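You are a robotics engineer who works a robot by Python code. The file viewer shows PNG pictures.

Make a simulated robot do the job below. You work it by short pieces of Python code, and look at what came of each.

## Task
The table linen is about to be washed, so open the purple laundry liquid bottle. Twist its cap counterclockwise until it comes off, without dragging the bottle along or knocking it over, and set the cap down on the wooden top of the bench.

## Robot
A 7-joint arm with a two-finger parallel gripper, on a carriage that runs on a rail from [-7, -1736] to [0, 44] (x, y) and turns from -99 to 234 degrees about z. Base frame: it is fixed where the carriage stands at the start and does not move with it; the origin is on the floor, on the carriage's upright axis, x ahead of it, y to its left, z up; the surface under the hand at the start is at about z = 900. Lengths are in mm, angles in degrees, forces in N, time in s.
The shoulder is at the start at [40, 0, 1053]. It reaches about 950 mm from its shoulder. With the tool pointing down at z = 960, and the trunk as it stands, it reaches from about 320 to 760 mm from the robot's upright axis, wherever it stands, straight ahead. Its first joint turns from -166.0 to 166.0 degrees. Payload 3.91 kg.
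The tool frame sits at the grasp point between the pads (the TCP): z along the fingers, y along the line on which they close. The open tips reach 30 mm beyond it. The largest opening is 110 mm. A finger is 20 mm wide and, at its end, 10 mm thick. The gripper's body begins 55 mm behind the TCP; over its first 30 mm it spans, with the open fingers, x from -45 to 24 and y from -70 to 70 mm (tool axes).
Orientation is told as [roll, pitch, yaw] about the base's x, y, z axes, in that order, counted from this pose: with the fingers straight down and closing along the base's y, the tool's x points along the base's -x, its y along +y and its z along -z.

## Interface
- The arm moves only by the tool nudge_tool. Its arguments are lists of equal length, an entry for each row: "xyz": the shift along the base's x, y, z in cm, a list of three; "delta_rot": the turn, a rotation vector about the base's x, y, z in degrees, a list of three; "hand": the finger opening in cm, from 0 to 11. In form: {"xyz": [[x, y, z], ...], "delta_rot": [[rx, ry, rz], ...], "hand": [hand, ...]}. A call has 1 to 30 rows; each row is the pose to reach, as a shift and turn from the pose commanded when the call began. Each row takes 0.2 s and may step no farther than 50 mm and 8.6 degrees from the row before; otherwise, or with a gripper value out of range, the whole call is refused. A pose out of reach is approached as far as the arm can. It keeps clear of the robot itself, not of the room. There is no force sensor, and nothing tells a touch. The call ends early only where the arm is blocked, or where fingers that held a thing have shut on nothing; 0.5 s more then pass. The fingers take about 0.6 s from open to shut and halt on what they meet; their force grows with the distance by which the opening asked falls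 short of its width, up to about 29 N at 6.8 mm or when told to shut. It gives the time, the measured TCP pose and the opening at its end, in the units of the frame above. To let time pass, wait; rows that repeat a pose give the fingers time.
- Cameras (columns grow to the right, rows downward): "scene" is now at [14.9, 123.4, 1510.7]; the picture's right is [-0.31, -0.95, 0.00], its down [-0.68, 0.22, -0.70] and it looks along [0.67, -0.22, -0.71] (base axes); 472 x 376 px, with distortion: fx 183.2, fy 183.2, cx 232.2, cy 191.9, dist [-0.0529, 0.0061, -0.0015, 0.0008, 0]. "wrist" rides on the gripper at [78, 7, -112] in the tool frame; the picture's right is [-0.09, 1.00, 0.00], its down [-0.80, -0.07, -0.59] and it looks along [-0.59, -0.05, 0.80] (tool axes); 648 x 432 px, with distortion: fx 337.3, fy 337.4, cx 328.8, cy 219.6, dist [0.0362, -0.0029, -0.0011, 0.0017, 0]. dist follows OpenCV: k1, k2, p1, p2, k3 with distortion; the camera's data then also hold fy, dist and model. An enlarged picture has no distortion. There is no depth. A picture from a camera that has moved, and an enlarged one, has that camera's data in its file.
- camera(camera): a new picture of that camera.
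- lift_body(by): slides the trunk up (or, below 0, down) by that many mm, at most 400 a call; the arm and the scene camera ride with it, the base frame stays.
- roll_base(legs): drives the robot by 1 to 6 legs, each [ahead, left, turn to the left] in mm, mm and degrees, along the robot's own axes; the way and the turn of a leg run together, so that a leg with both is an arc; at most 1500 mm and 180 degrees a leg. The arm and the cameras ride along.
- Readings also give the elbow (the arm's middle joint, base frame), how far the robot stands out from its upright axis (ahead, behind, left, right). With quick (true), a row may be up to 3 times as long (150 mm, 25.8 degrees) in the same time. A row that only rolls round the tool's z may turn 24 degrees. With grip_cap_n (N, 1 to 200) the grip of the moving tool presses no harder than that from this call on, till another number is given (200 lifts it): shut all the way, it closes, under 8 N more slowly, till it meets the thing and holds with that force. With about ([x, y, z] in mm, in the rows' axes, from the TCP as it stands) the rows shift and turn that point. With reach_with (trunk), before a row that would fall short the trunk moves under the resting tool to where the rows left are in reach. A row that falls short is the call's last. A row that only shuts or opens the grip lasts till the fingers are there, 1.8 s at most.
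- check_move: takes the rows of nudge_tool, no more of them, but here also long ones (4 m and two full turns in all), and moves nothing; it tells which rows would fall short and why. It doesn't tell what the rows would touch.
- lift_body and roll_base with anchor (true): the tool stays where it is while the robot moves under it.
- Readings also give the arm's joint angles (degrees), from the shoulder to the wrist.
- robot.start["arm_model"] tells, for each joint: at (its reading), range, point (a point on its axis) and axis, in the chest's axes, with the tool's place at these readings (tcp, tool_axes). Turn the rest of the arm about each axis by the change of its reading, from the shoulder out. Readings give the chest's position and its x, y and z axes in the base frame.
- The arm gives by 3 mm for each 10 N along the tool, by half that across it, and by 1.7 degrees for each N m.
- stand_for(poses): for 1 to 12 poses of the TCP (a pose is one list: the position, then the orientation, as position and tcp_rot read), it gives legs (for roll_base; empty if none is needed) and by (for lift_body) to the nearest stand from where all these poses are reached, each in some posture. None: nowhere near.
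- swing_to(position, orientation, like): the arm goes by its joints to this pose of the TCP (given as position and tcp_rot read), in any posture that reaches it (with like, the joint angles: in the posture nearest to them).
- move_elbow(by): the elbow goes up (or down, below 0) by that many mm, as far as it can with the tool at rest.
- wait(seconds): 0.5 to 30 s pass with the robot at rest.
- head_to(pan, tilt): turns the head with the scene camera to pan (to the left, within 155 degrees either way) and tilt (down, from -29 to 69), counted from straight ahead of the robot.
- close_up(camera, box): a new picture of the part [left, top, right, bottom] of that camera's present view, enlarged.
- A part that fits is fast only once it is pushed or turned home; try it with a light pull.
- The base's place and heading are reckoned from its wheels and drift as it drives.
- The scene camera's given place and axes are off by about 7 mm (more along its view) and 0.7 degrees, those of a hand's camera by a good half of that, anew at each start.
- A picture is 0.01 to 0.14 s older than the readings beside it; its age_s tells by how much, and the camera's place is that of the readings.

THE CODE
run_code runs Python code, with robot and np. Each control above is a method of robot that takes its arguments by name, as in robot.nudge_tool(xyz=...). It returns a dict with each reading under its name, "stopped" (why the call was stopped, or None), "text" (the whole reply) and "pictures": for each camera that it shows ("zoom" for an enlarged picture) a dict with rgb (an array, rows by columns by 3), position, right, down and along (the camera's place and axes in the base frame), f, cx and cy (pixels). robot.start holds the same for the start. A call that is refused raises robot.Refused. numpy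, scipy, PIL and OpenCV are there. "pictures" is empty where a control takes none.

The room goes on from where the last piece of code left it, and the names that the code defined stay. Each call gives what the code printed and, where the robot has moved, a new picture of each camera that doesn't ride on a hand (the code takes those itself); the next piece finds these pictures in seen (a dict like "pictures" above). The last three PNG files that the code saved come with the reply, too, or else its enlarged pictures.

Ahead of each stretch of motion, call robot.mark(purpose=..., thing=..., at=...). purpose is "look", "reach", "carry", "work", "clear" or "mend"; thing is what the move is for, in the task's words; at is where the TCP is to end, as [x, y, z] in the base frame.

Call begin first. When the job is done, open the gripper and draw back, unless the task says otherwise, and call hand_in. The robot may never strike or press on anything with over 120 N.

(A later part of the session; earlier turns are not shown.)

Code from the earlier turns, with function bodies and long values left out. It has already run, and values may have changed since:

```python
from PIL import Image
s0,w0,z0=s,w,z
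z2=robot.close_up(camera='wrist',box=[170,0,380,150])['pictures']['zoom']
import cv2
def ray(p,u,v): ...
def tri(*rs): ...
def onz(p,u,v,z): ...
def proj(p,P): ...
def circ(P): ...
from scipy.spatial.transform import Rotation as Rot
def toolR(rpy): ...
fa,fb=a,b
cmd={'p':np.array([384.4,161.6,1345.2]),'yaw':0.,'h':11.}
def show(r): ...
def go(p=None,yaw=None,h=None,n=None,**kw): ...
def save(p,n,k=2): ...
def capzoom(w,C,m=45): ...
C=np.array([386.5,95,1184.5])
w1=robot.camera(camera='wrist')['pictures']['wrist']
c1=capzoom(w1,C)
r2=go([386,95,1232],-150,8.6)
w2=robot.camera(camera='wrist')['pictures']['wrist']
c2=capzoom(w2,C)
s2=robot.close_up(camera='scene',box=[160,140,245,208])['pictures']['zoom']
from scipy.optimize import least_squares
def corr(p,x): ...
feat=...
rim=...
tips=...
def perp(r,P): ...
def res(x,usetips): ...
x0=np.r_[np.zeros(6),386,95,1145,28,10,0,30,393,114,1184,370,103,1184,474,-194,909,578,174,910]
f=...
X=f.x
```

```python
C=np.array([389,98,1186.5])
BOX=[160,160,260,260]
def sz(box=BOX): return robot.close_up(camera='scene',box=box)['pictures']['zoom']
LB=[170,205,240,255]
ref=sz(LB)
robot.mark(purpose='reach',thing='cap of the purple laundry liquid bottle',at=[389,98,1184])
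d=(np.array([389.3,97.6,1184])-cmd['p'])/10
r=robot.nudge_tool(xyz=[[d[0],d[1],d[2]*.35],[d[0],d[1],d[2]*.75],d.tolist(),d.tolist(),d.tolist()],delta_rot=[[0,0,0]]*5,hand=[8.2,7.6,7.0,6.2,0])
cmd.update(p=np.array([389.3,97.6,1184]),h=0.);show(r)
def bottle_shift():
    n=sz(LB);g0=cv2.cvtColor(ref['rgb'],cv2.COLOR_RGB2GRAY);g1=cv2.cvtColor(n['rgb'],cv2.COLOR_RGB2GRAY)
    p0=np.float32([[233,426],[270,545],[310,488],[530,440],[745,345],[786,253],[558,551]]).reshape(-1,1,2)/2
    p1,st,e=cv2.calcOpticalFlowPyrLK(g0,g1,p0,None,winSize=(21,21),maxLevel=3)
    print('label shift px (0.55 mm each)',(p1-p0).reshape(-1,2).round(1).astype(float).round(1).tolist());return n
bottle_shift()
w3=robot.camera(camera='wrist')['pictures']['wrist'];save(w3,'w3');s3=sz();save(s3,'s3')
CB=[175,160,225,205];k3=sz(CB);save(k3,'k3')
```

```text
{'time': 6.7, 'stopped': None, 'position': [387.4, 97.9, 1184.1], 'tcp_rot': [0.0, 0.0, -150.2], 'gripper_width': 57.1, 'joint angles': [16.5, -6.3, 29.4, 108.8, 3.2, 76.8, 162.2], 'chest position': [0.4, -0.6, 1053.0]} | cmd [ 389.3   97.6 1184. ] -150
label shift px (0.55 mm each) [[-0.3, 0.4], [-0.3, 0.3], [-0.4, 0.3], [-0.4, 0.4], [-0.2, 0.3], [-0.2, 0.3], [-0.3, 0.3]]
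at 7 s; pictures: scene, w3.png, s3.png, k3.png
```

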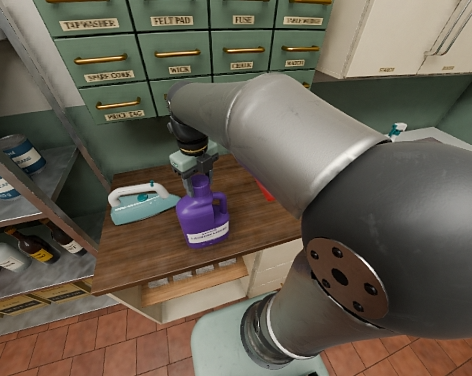

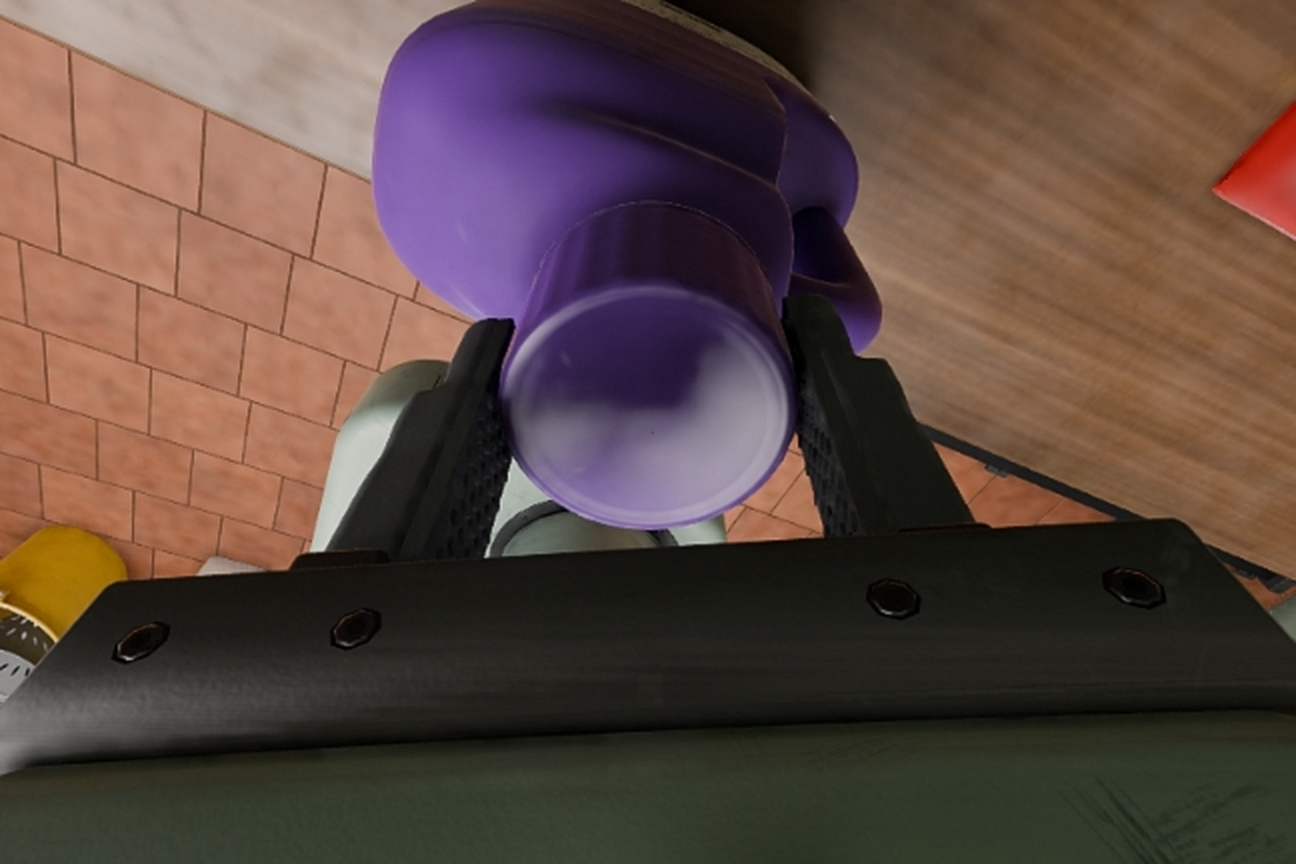

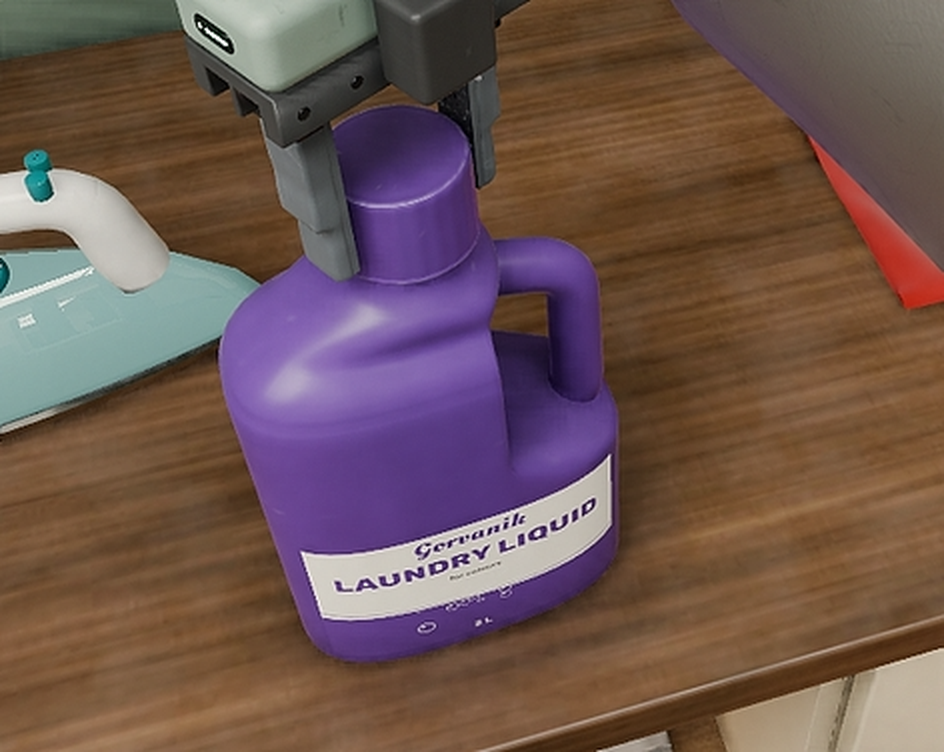

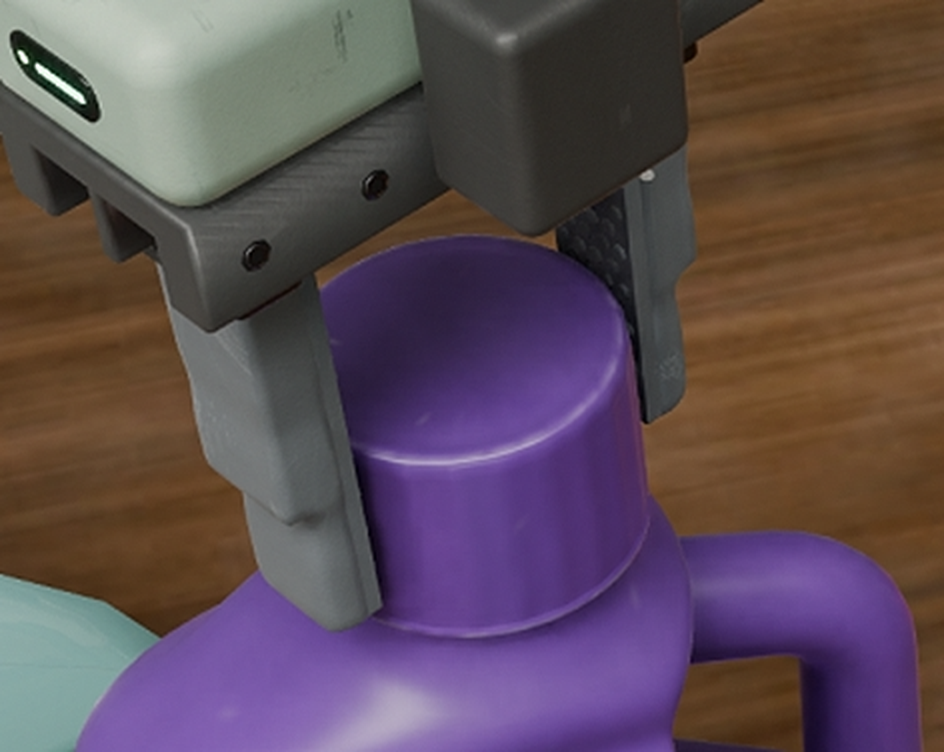

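```python
r3=r
WB=[230,85,420,275]
c3=robot.close_up(camera='wrist',box=WB)['pictures']['zoom'];save(c3,'c3')
im=cv2.resize(c3['rgb'],None,fx=2,fy=2,interpolation=cv2.INTER_LANCZOS4)
q=corr(c3,X)
for zz,rr in((1145,28.2),(1184,28)):
    for a in np.linspace(0,6.28,48):
        u,v=proj(q,[389+rr*np.cos(a),98+rr*np.sin(a),zz])*2+.5;cv2.circle(im,(int(u),int(v)),2,(0,255,0),-1)
u,v=proj(q,X[13:16])*2+.5;cv2.circle(im,(int(u),int(v)),2,(255,0,0),-1)
Image.fromarray(im).save('c3o.png')
print(c3['position'],w3['position'])
```

```text
[ 458.6  129.9 1295. ] [ 458.6  129.9 1295. ]
at 7 s; pictures: c3.png, c3o.png
```

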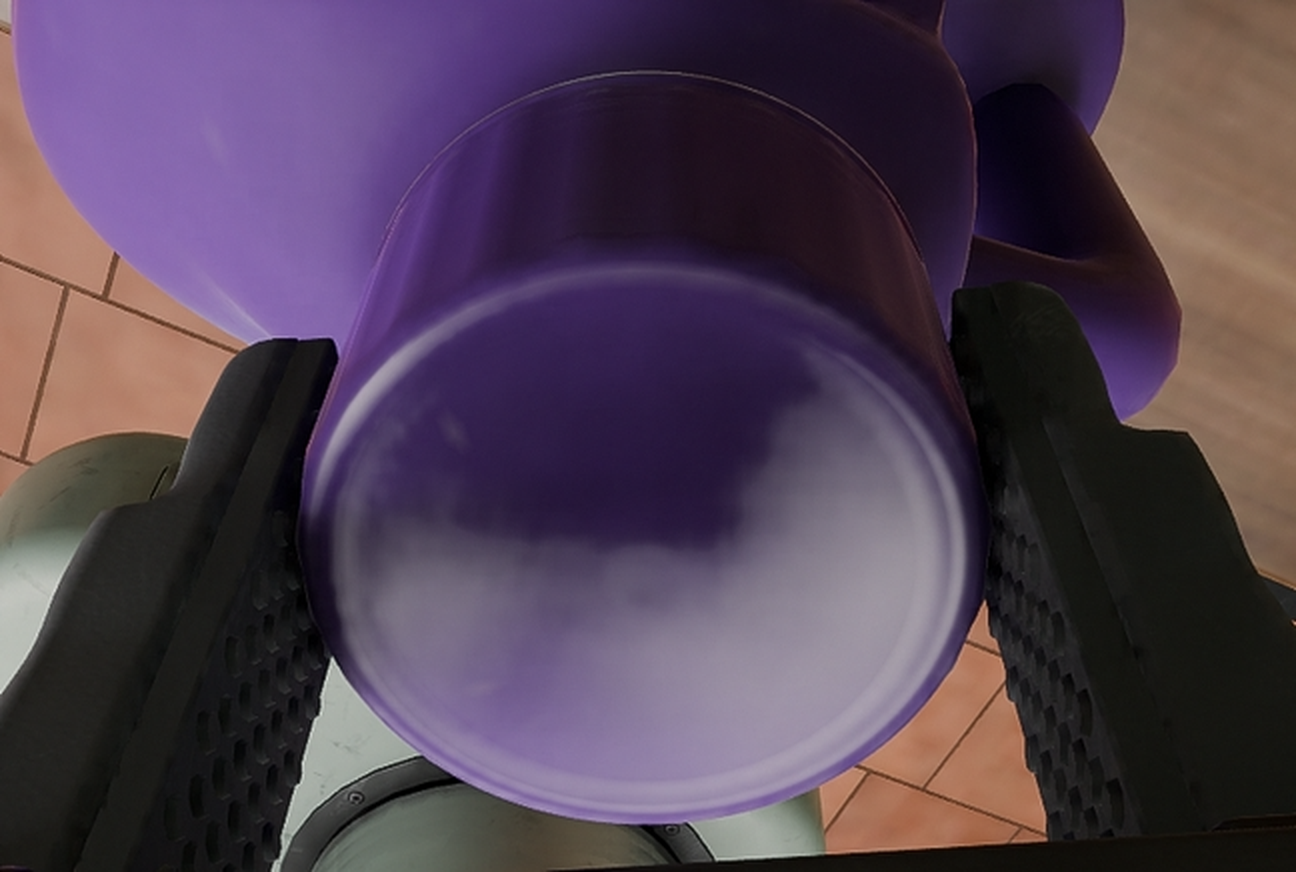

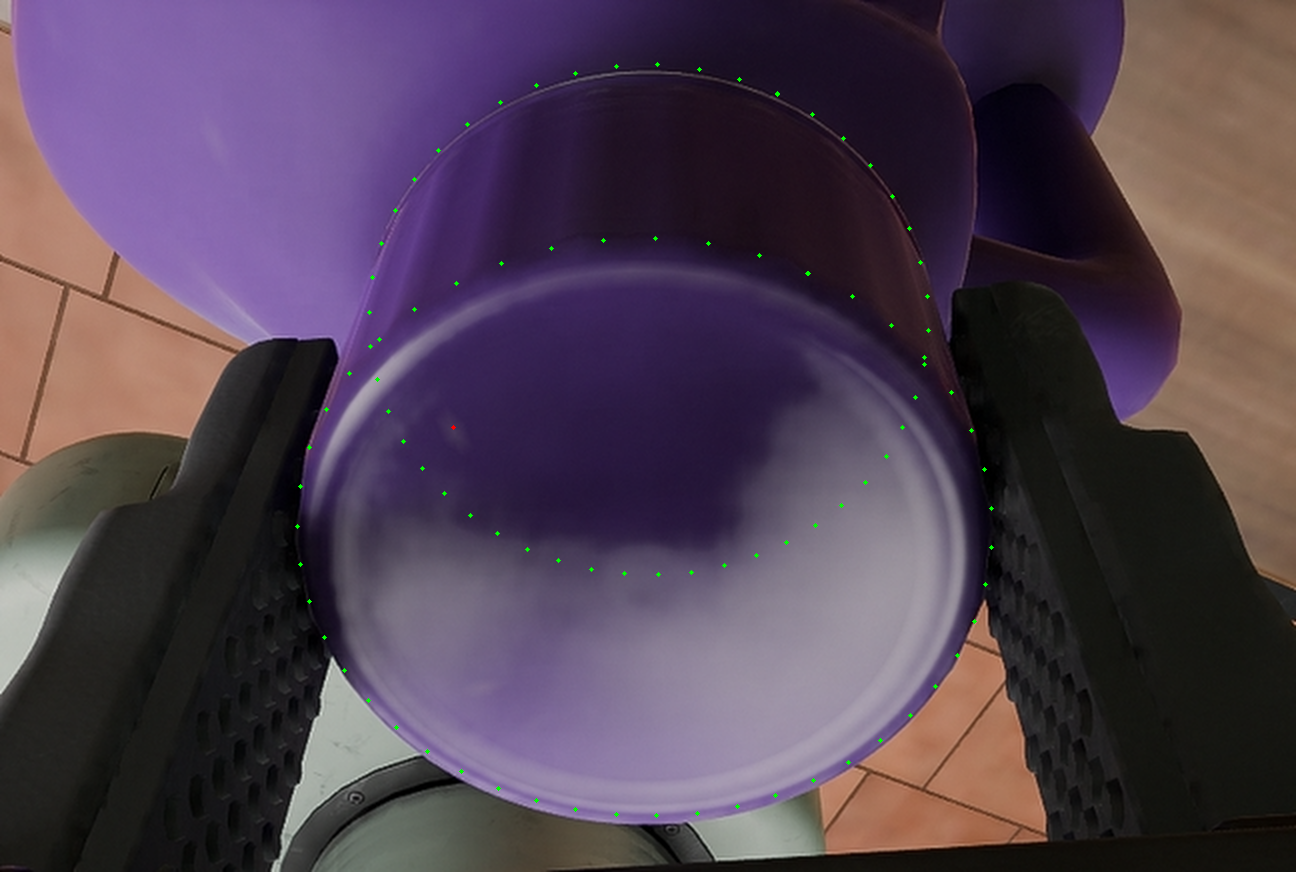

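```python
robot.mark(purpose='work',thing='cap of the purple laundry liquid bottle',at=[389,98,1183])
r=robot.nudge_tool(xyz=[[0,0,-.3],[0,0,-.55],[0,0,-.55],[0,0,-.55],[0,0,-.55]],delta_rot=[[0,0,0],[0,0,1],[0,0,5],[0,0,9],[0,0,13]],hand=[0]*5)
cmd['p']=cmd['p']+[0,0,-5.5];cmd['yaw']+=13;show(r)
bottle_shift()
save(sz(),'s4');save(sz(CB),'k4');c4=robot.close_up(camera='wrist',box=WB)['pictures']['zoom'];save(c4,'c4')
```

```text
{'time': 8.1, 'stopped': None, 'position': [387.7, 98.1, 1184.1], 'tcp_rot': [0.0, 0.1, -137.8], 'gripper_width': 57.1, 'joint angles': [15.5, -6.2, 28.5, 108.7, 3.1, 76.7, 150.0], 'chest position': [0.0, -0.7, 1053.1]} | cmd [ 389.3   97.6 1178.5] -137
label shift px (0.55 mm each) [[21.0, 16.7], [19.8, 16.1], [21.7, 12.0], [-63.3, 30.8], [-3.2, -16.3], [-2.0, -22.2], [-71.2, 30.6]]
at 8 s; pictures: scene, s4.png, k4.png, c4.png
```

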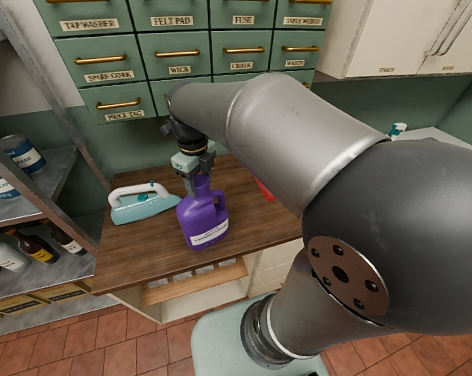

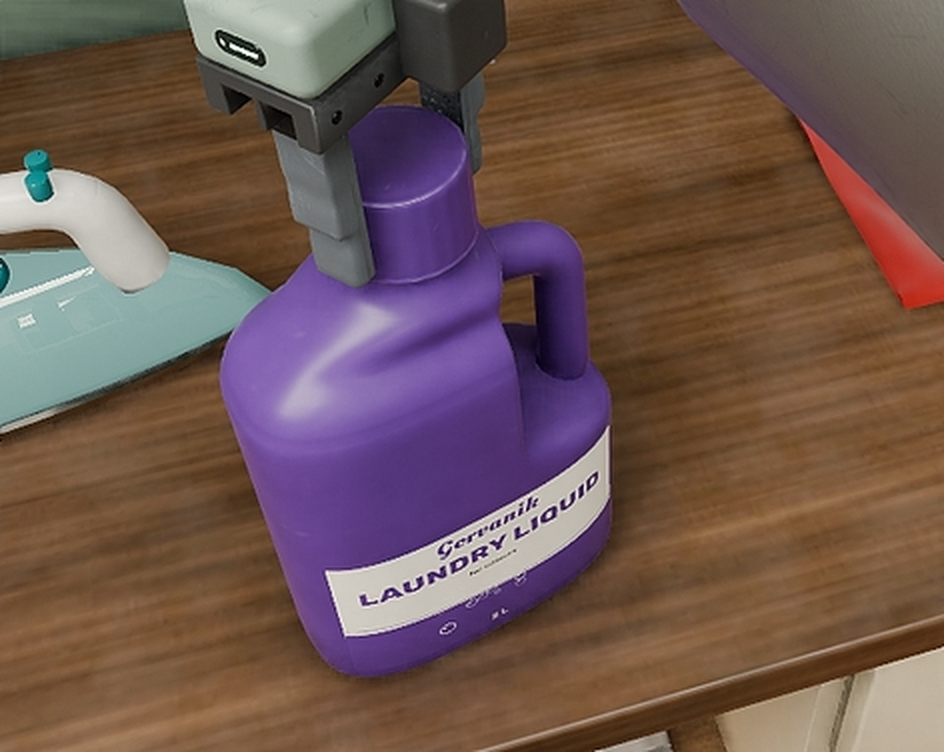

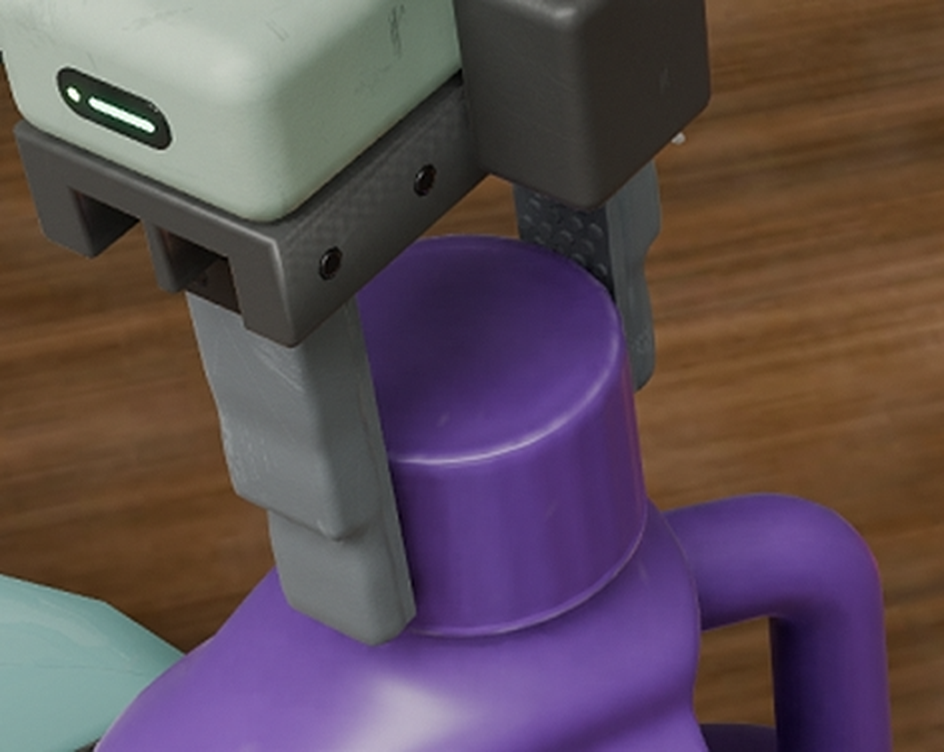

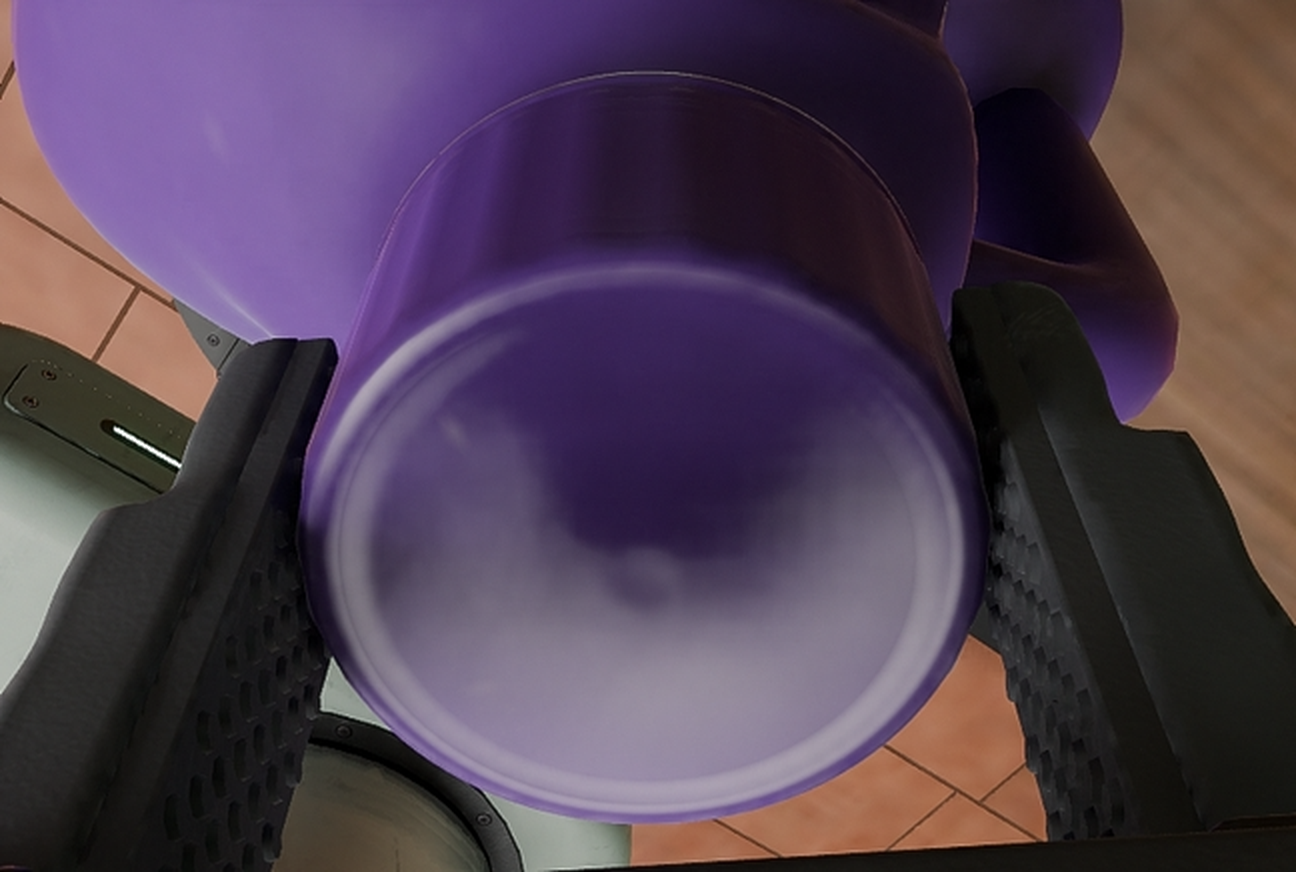

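```python
robot.mark(purpose='mend',thing='purple laundry liquid bottle',at=[389,98,1184])
r=robot.nudge_tool(xyz=[[0,0,.55],[0,0,.6],[0,0,.6],[0,0,.6]],delta_rot=[[0,0,-1],[0,0,-6],[0,0,-11],[0,0,-15]],hand=[0]*4)
cmd['p']=cmd['p']+[0,0,6];cmd['yaw']-=15;show(r)
bottle_shift();c5=robot.close_up(camera='wrist',box=WB)['pictures']['zoom']
robot.mark(purpose='work',thing='cap of the purple laundry liquid bottle',at=[389,98,1183])
r=go([389.3,97.6,1171.5],n=4)
bottle_shift()
save(sz(),'s4');save(sz(CB),'k4');c6=robot.close_up(camera='wrist',box=WB)['pictures']['zoom'];save(c6,'c6')
```

```text
{'time': 9.3, 'stopped': None, 'position': [387.8, 98.0, 1184.1], 'tcp_rot': [-0.1, 0.1, -151.8], 'gripper_width': 57.1, 'joint angles': [16.3, -6.3, 29.3, 108.7, 3.2, 76.7, 163.8], 'chest position': [0.4, -0.7, 1053.0]} | cmd [ 389.3   97.6 1184.5] -152
label shift px (0.55 mm each) [[-3.0, -3.2], [-2.9, -3.0], [-3.3, -2.5], [-3.0, 0.4], [-1.4, 3.1], [-0.7, 3.4], [-2.6, 0.5]]
{'time': 10.3, 'stopped': None, 'position': [387.7, 98.0, 1184.0], 'tcp_rot': [-0.1, 0.2, -151.8], 'gripper_width': 57.1, 'joint angles': [16.2, -6.1, 29.3, 108.7, 3.1, 76.5, 164.0], 'chest position': [-1.1, -0.9, 1053.7]} | cmd [ 389.3   97.6 1171.5] -152
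label shift px (0.55 mm each) [[-4.8, -3.8], [-4.6, -3.7], [-5.1, -3.1], [-4.9, 0.3], [-3.2, 3.6], [-2.3, 3.7], [-4.4, 0.5]]
at 10 s; pictures: scene, s4.png, k4.png, c6.png
```

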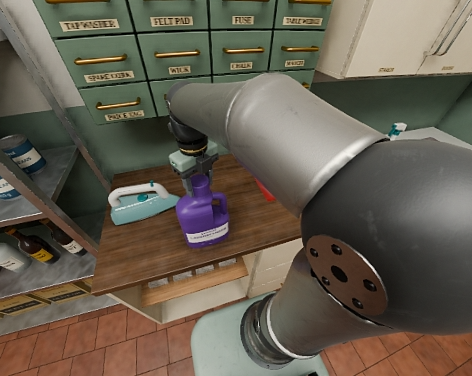

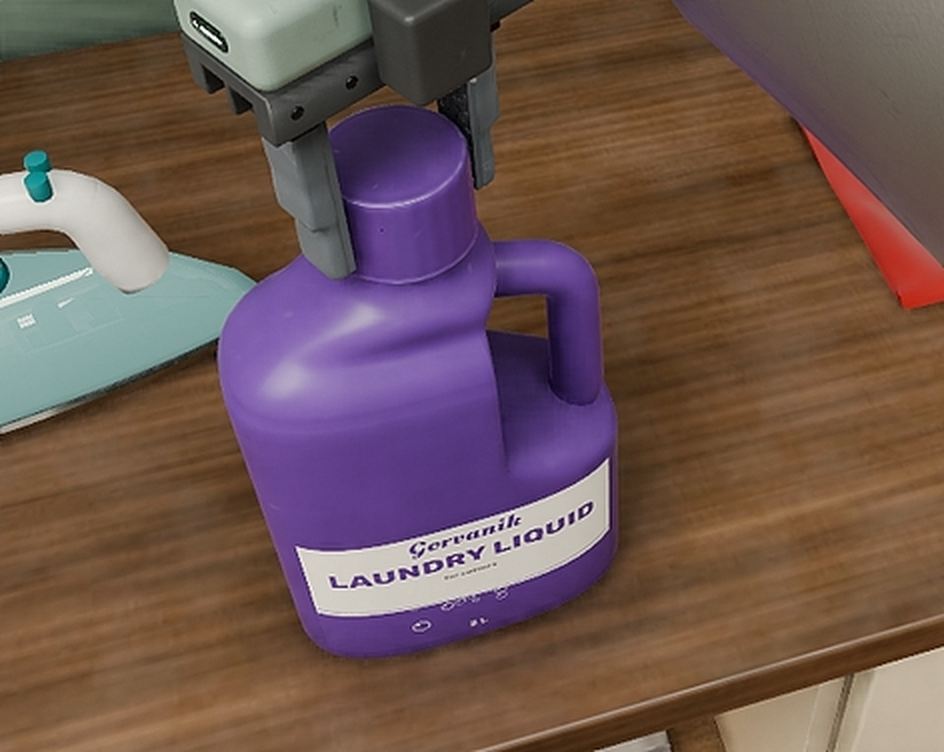

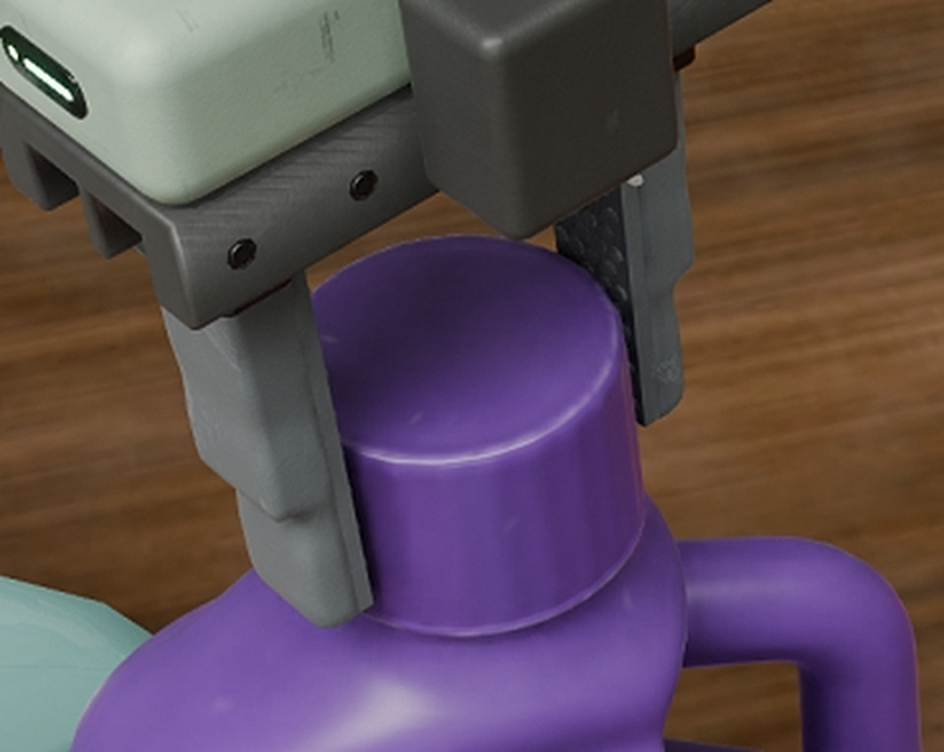

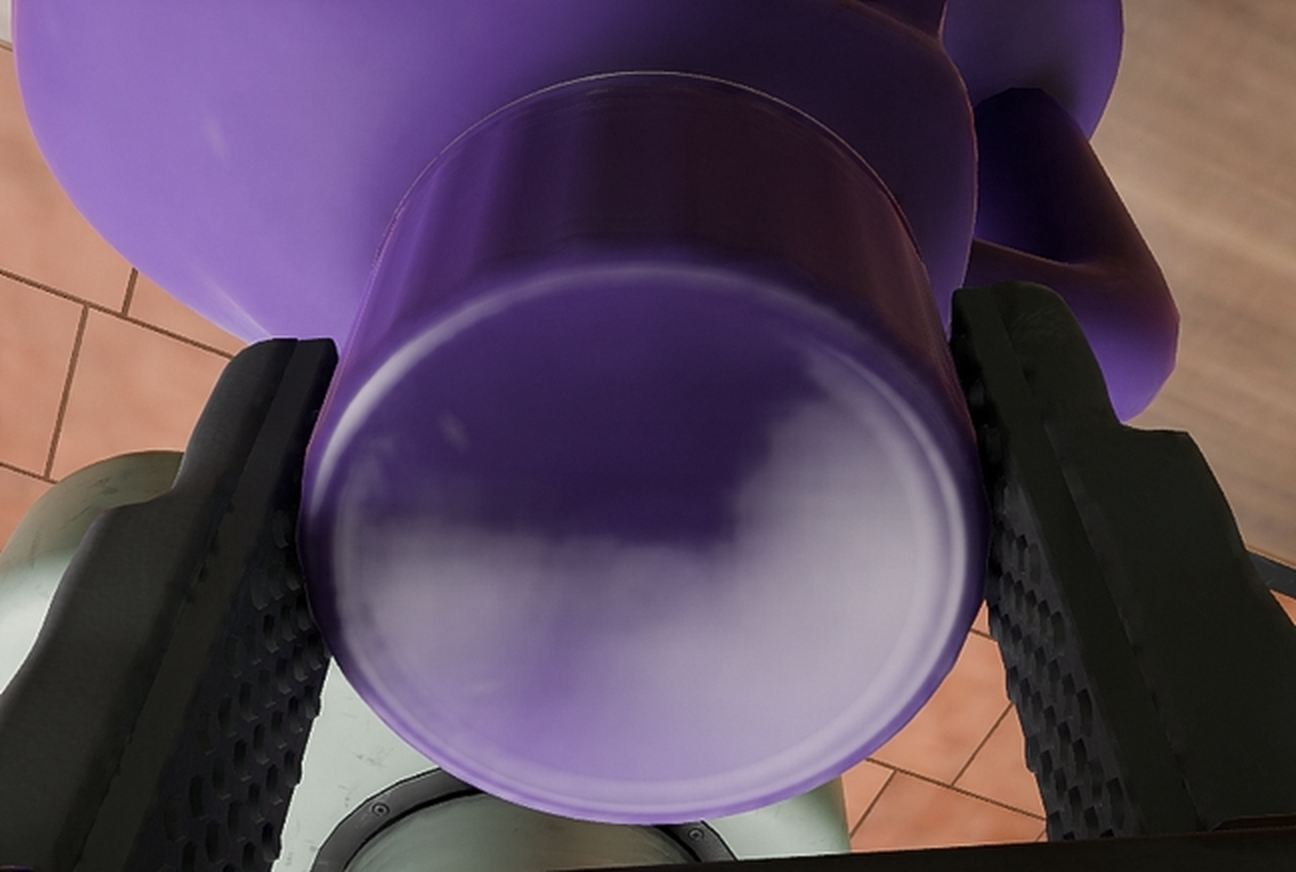

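```python
r=go(yaw=-143,n=3)
bottle_shift()
save(sz(),'s4');save(sz(CB),'k4');c7=robot.close_up(camera='wrist',box=WB)['pictures']['zoom'];save(c7,'c7')
```

```text
{'time': 11.2, 'stopped': None, 'position': [387.7, 97.8, 1184.1], 'tcp_rot': [-0.1, 0.3, -144.6], 'gripper_width': 57.1, 'joint angles': [15.7, -6.2, 28.6, 108.8, 3.2, 76.4, 156.7], 'chest position': [-0.9, -0.6, 1053.3]} | cmd [ 389.3   97.6 1171.5] -143
label shift px (0.55 mm each) [[-4.3, -4.3], [-4.2, -4.2], [-4.6, -3.6], [-4.5, -0.3], [-2.7, 3.0], [-1.8, 3.0], [-4.0, -0.0]]
at 11 s; pictures: scene, s4.png, k4.png, c7.png
```

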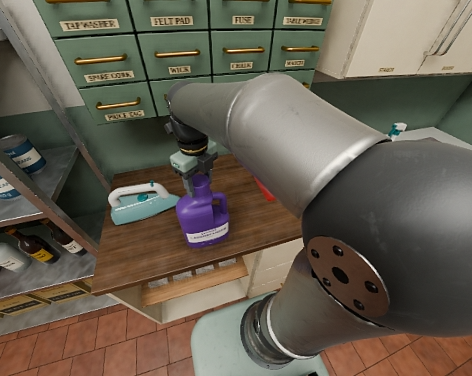

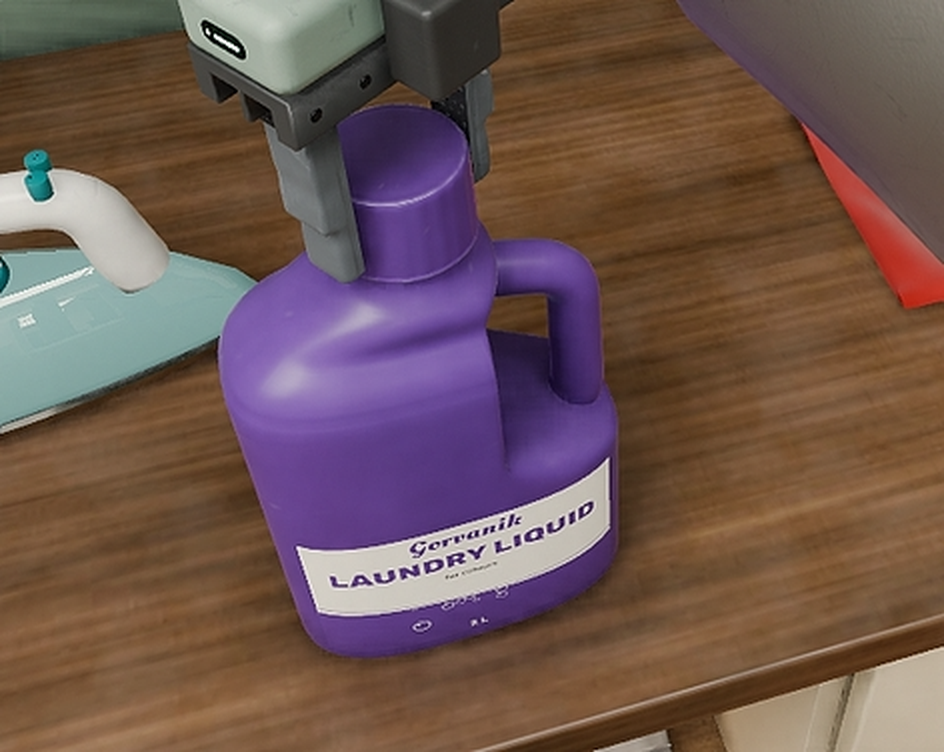

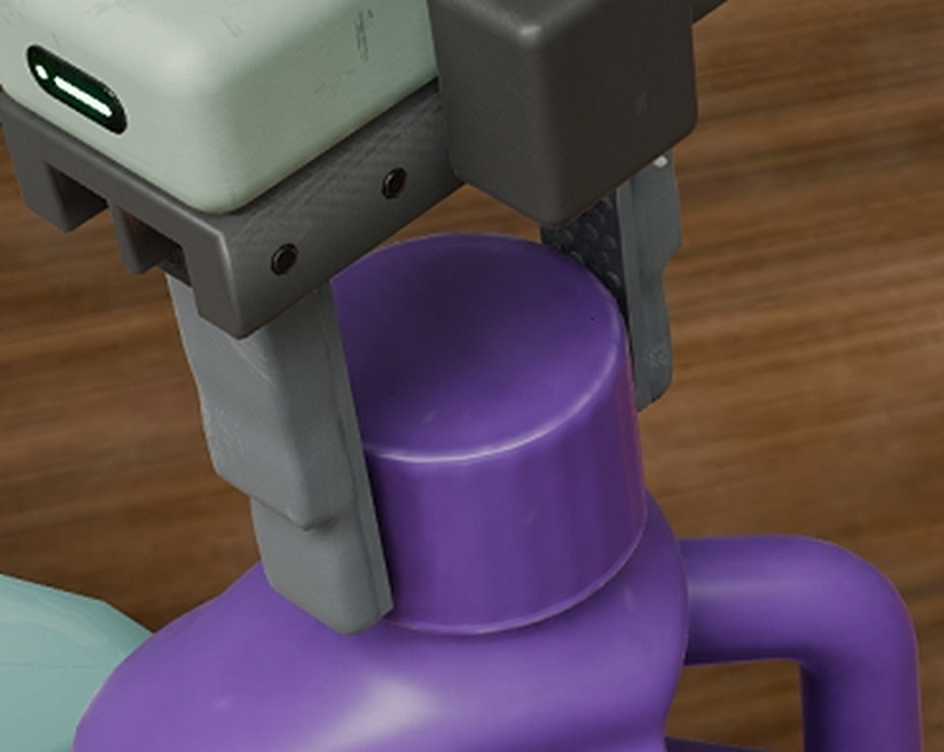

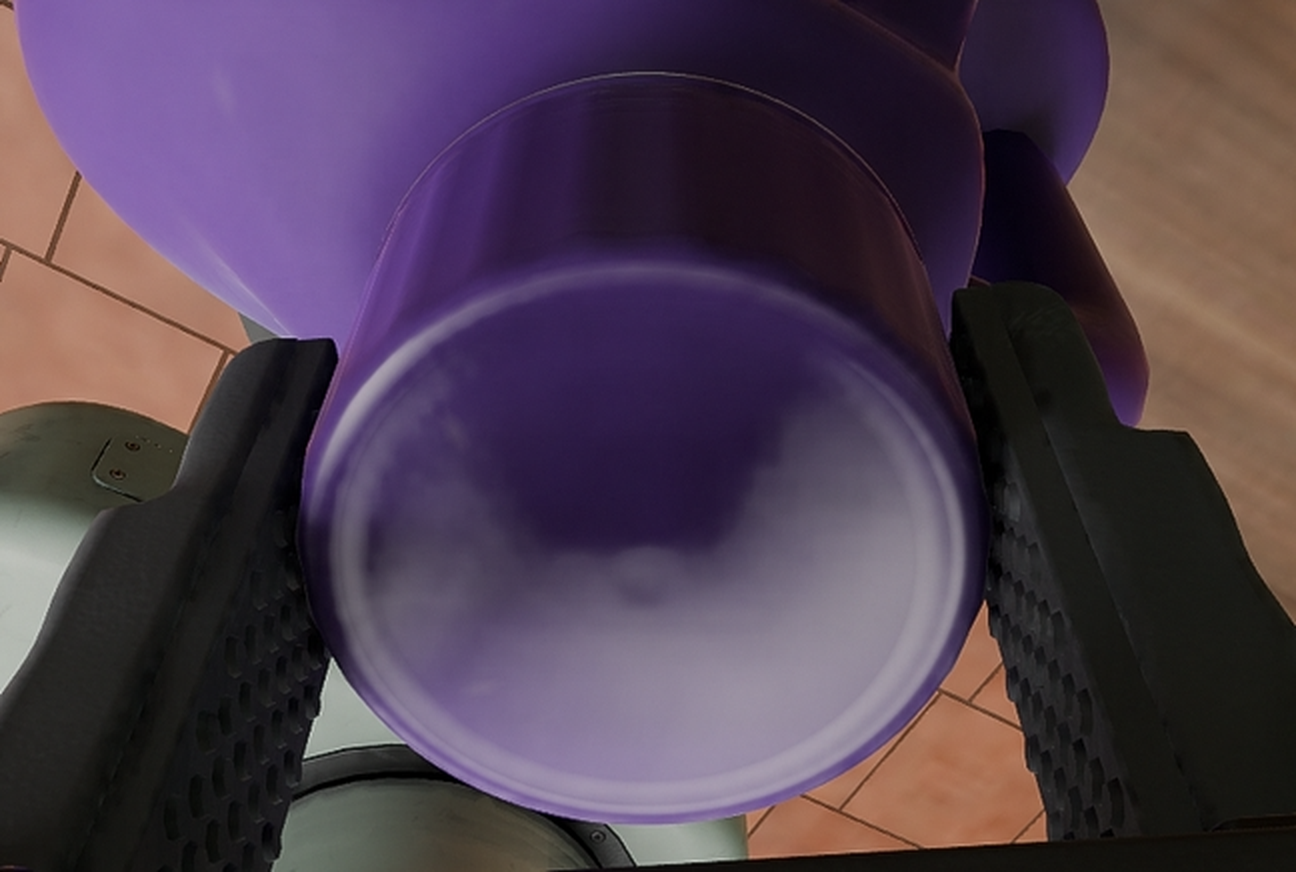

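```python
r=go(yaw=-108,n=6)
bottle_shift()
save(sz(),'s4');c7=robot.close_up(camera='wrist',box=WB)['pictures']['zoom'];save(c7,'c7')
```

```text
{'time': 12.7, 'stopped': None, 'position': [386.8, 96.6, 1185.1], 'tcp_rot': [0.0, 0.4, -108.6], 'gripper_width': 57.1, 'joint angles': [12.9, -5.9, 26.1, 108.6, 2.9, 76.5, 121.0], 'chest position': [-1.1, -0.8, 1053.3]} | cmd [ 389.3   97.6 1171.5] -108
label shift px (0.55 mm each) [[-5.0, -4.3], [-4.7, -4.1], [-5.3, -3.6], [-5.1, -0.3], [-3.3, 2.9], [-2.4, 2.9], [-4.5, -0.1]]
at 13 s; pictures: scene, s4.png, c7.png
```

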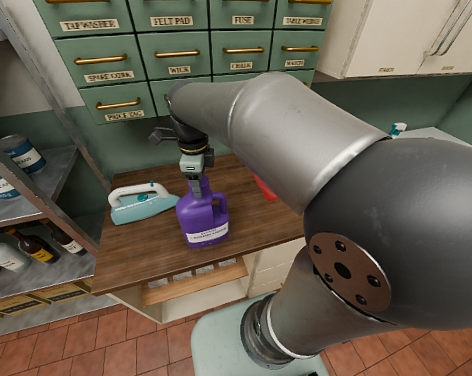

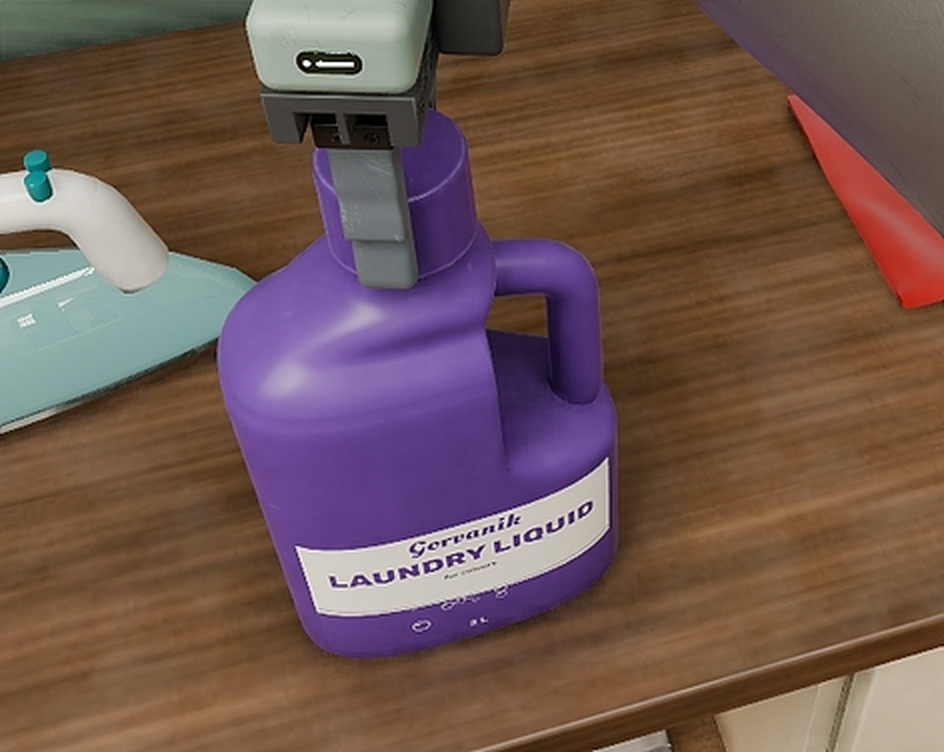

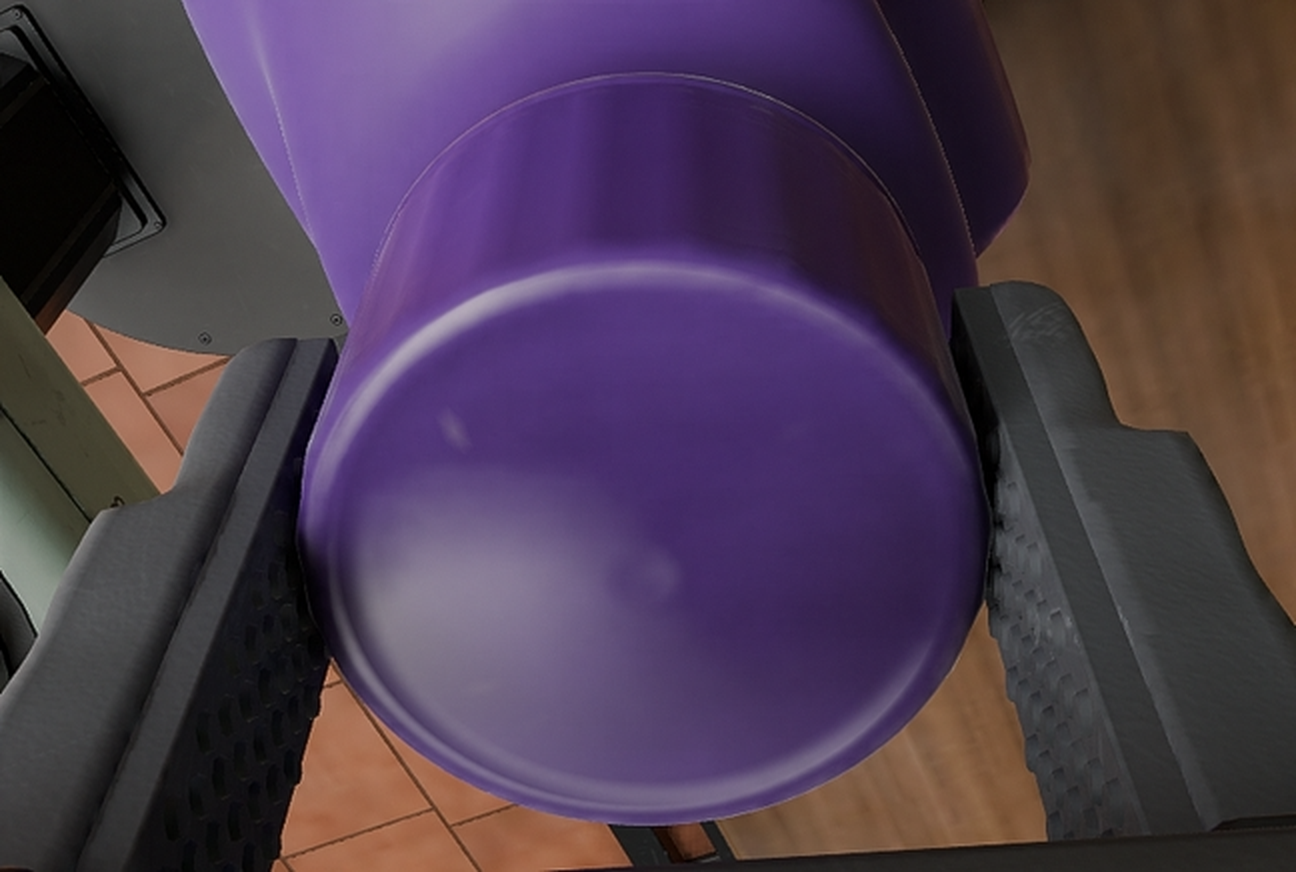

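```python
r=go([388.8,97.4,1180],yaw=-18,n=8)
bottle_shift()
save(sz(),'s4');save(sz(CB),'k4');c7=robot.close_up(camera='wrist',box=WB)['pictures']['zoom'];save(c7,'c7')
```

```text
{'time': 14.6, 'stopped': None, 'position': [388.4, 96.8, 1184.8], 'tcp_rot': [0.1, 0.0, -18.3], 'gripper_width': 57.1, 'joint angles': [6.4, -5.6, 20.2, 108.3, 2.1, 77.0, 31.5], 'chest position': [-0.2, -0.1, 1053.6]} | cmd [ 388.8   97.4 1180. ] -18
label shift px (0.55 mm each) [[-3.6, -3.3], [-3.5, -3.5], [-3.9, -2.7], [-3.6, 0.6], [-1.8, 3.7], [-0.8, 3.9], [-3.4, 0.4]]
at 15 s; pictures: scene, s4.png, k4.png, c7.png
```

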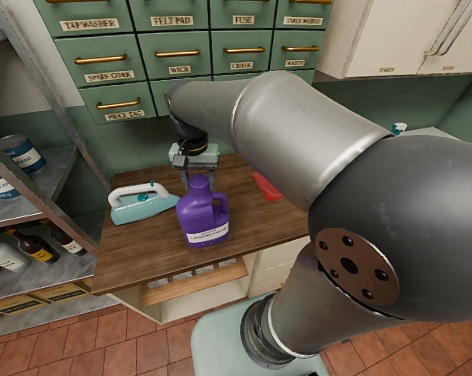

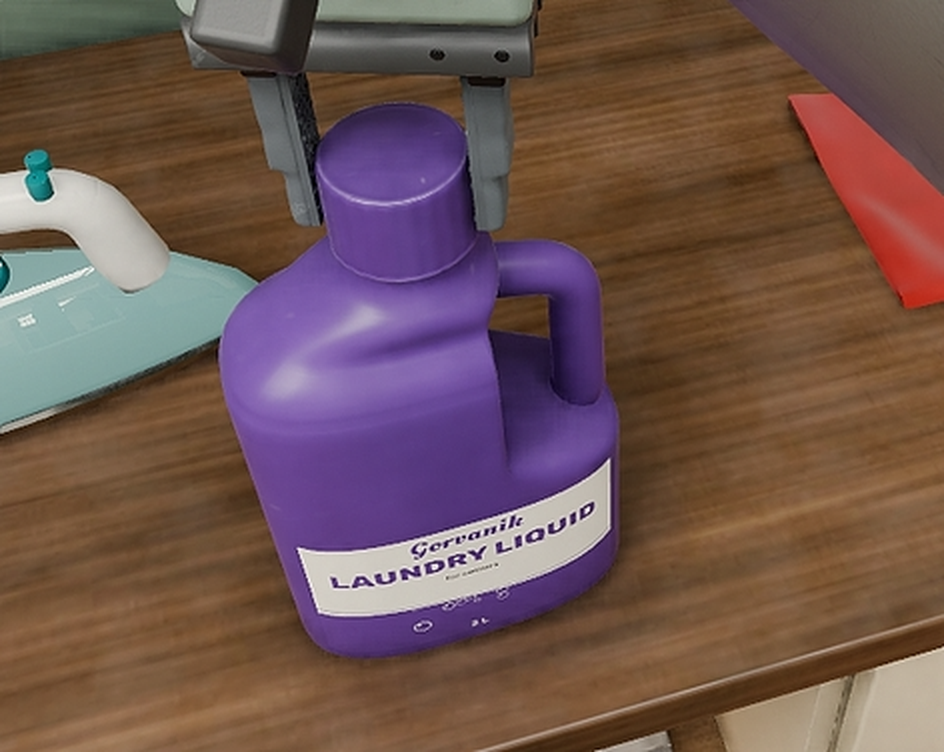

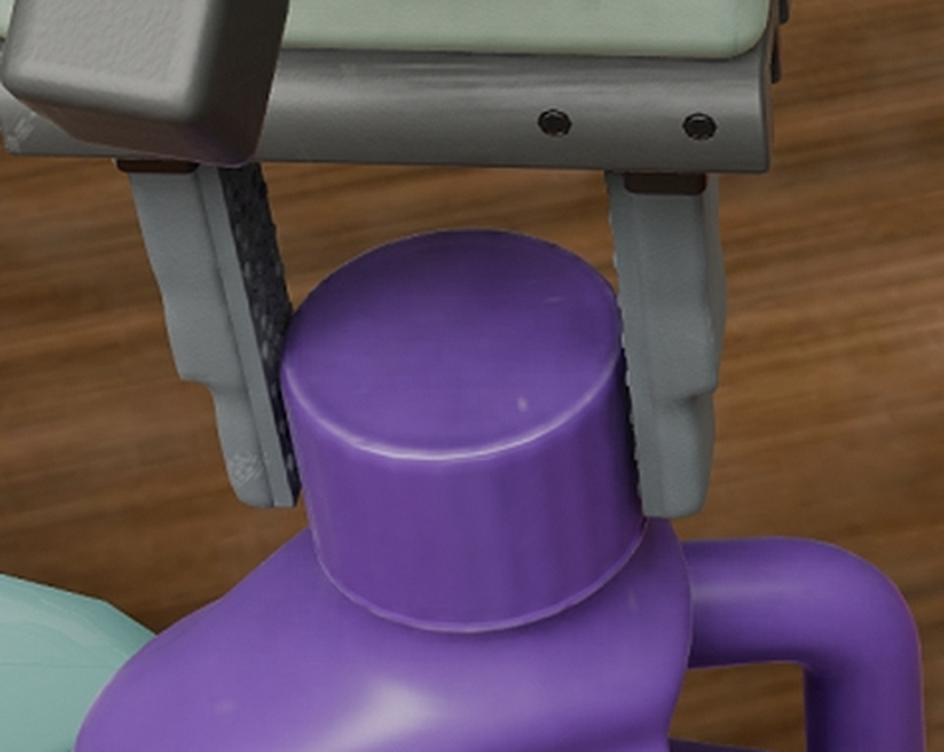

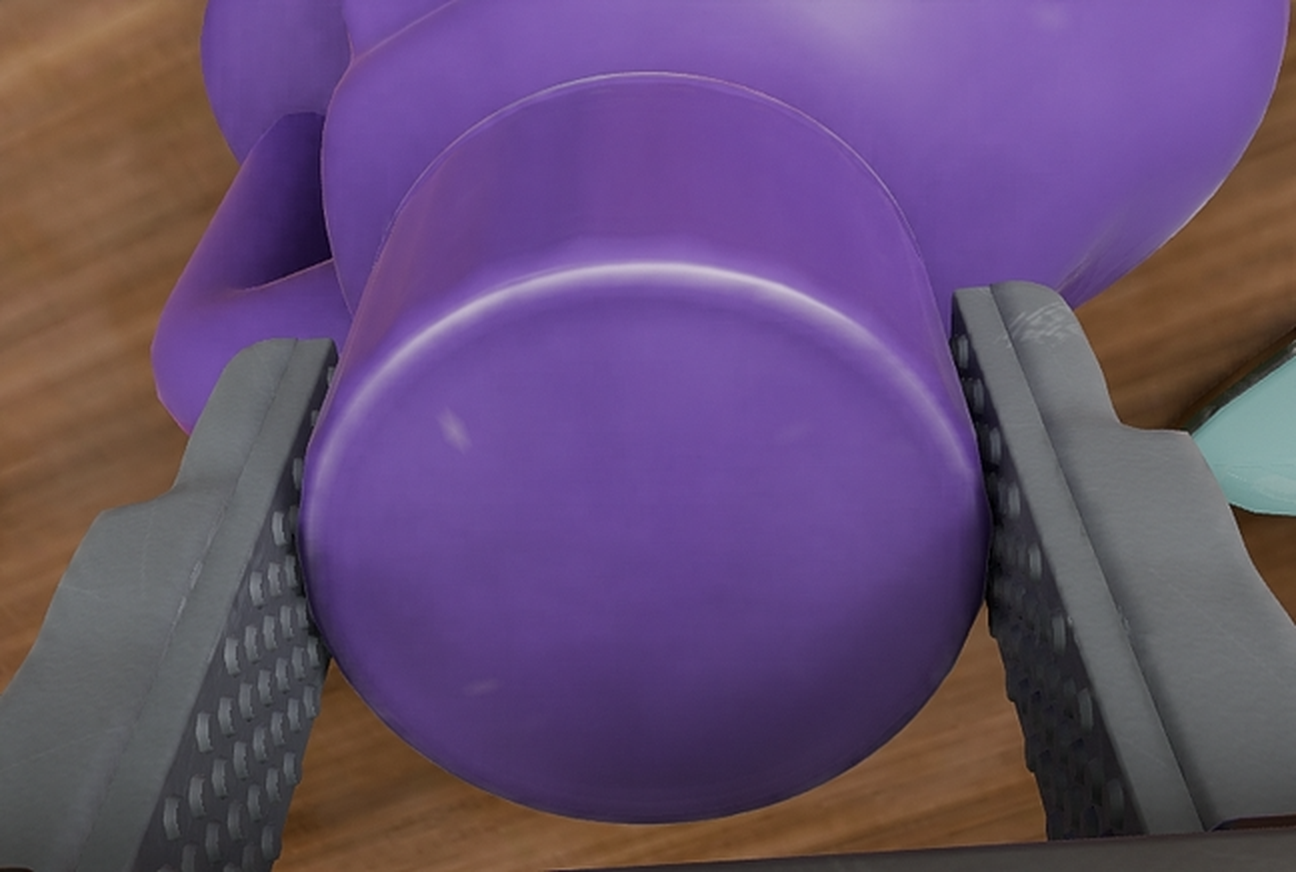

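```python
r=go([389.8,98.0,1185.5],yaw=180,n=12)
bottle_shift()
save(sz(),'s4');k5=sz(CB);save(k5,'k4');c8=robot.close_up(camera='wrist',box=WB)['pictures']['zoom'];save(c8,'c8')
```

```text
{'time': 17.5, 'stopped': None, 'position': [388.7, 97.9, 1187.0], 'tcp_rot': [-0.1, 0.2, -180.0], 'gripper_width': 57.1, 'joint angles': [-6.7, -5.5, 8.3, 108.3, 0.8, 77.0, -165.2], 'chest position': [-0.2, -0.3, 1053.6]} | cmd [ 389.8   98.  1185.5] 180
label shift px (0.55 mm each) [[-4.1, -3.5], [-3.9, -3.4], [-4.4, -2.8], [-4.0, 0.3], [-2.2, 3.3], [-1.5, 3.6], [-3.6, 0.5]]
at 17 s; pictures: scene, s4.png, k4.png, c8.png
```

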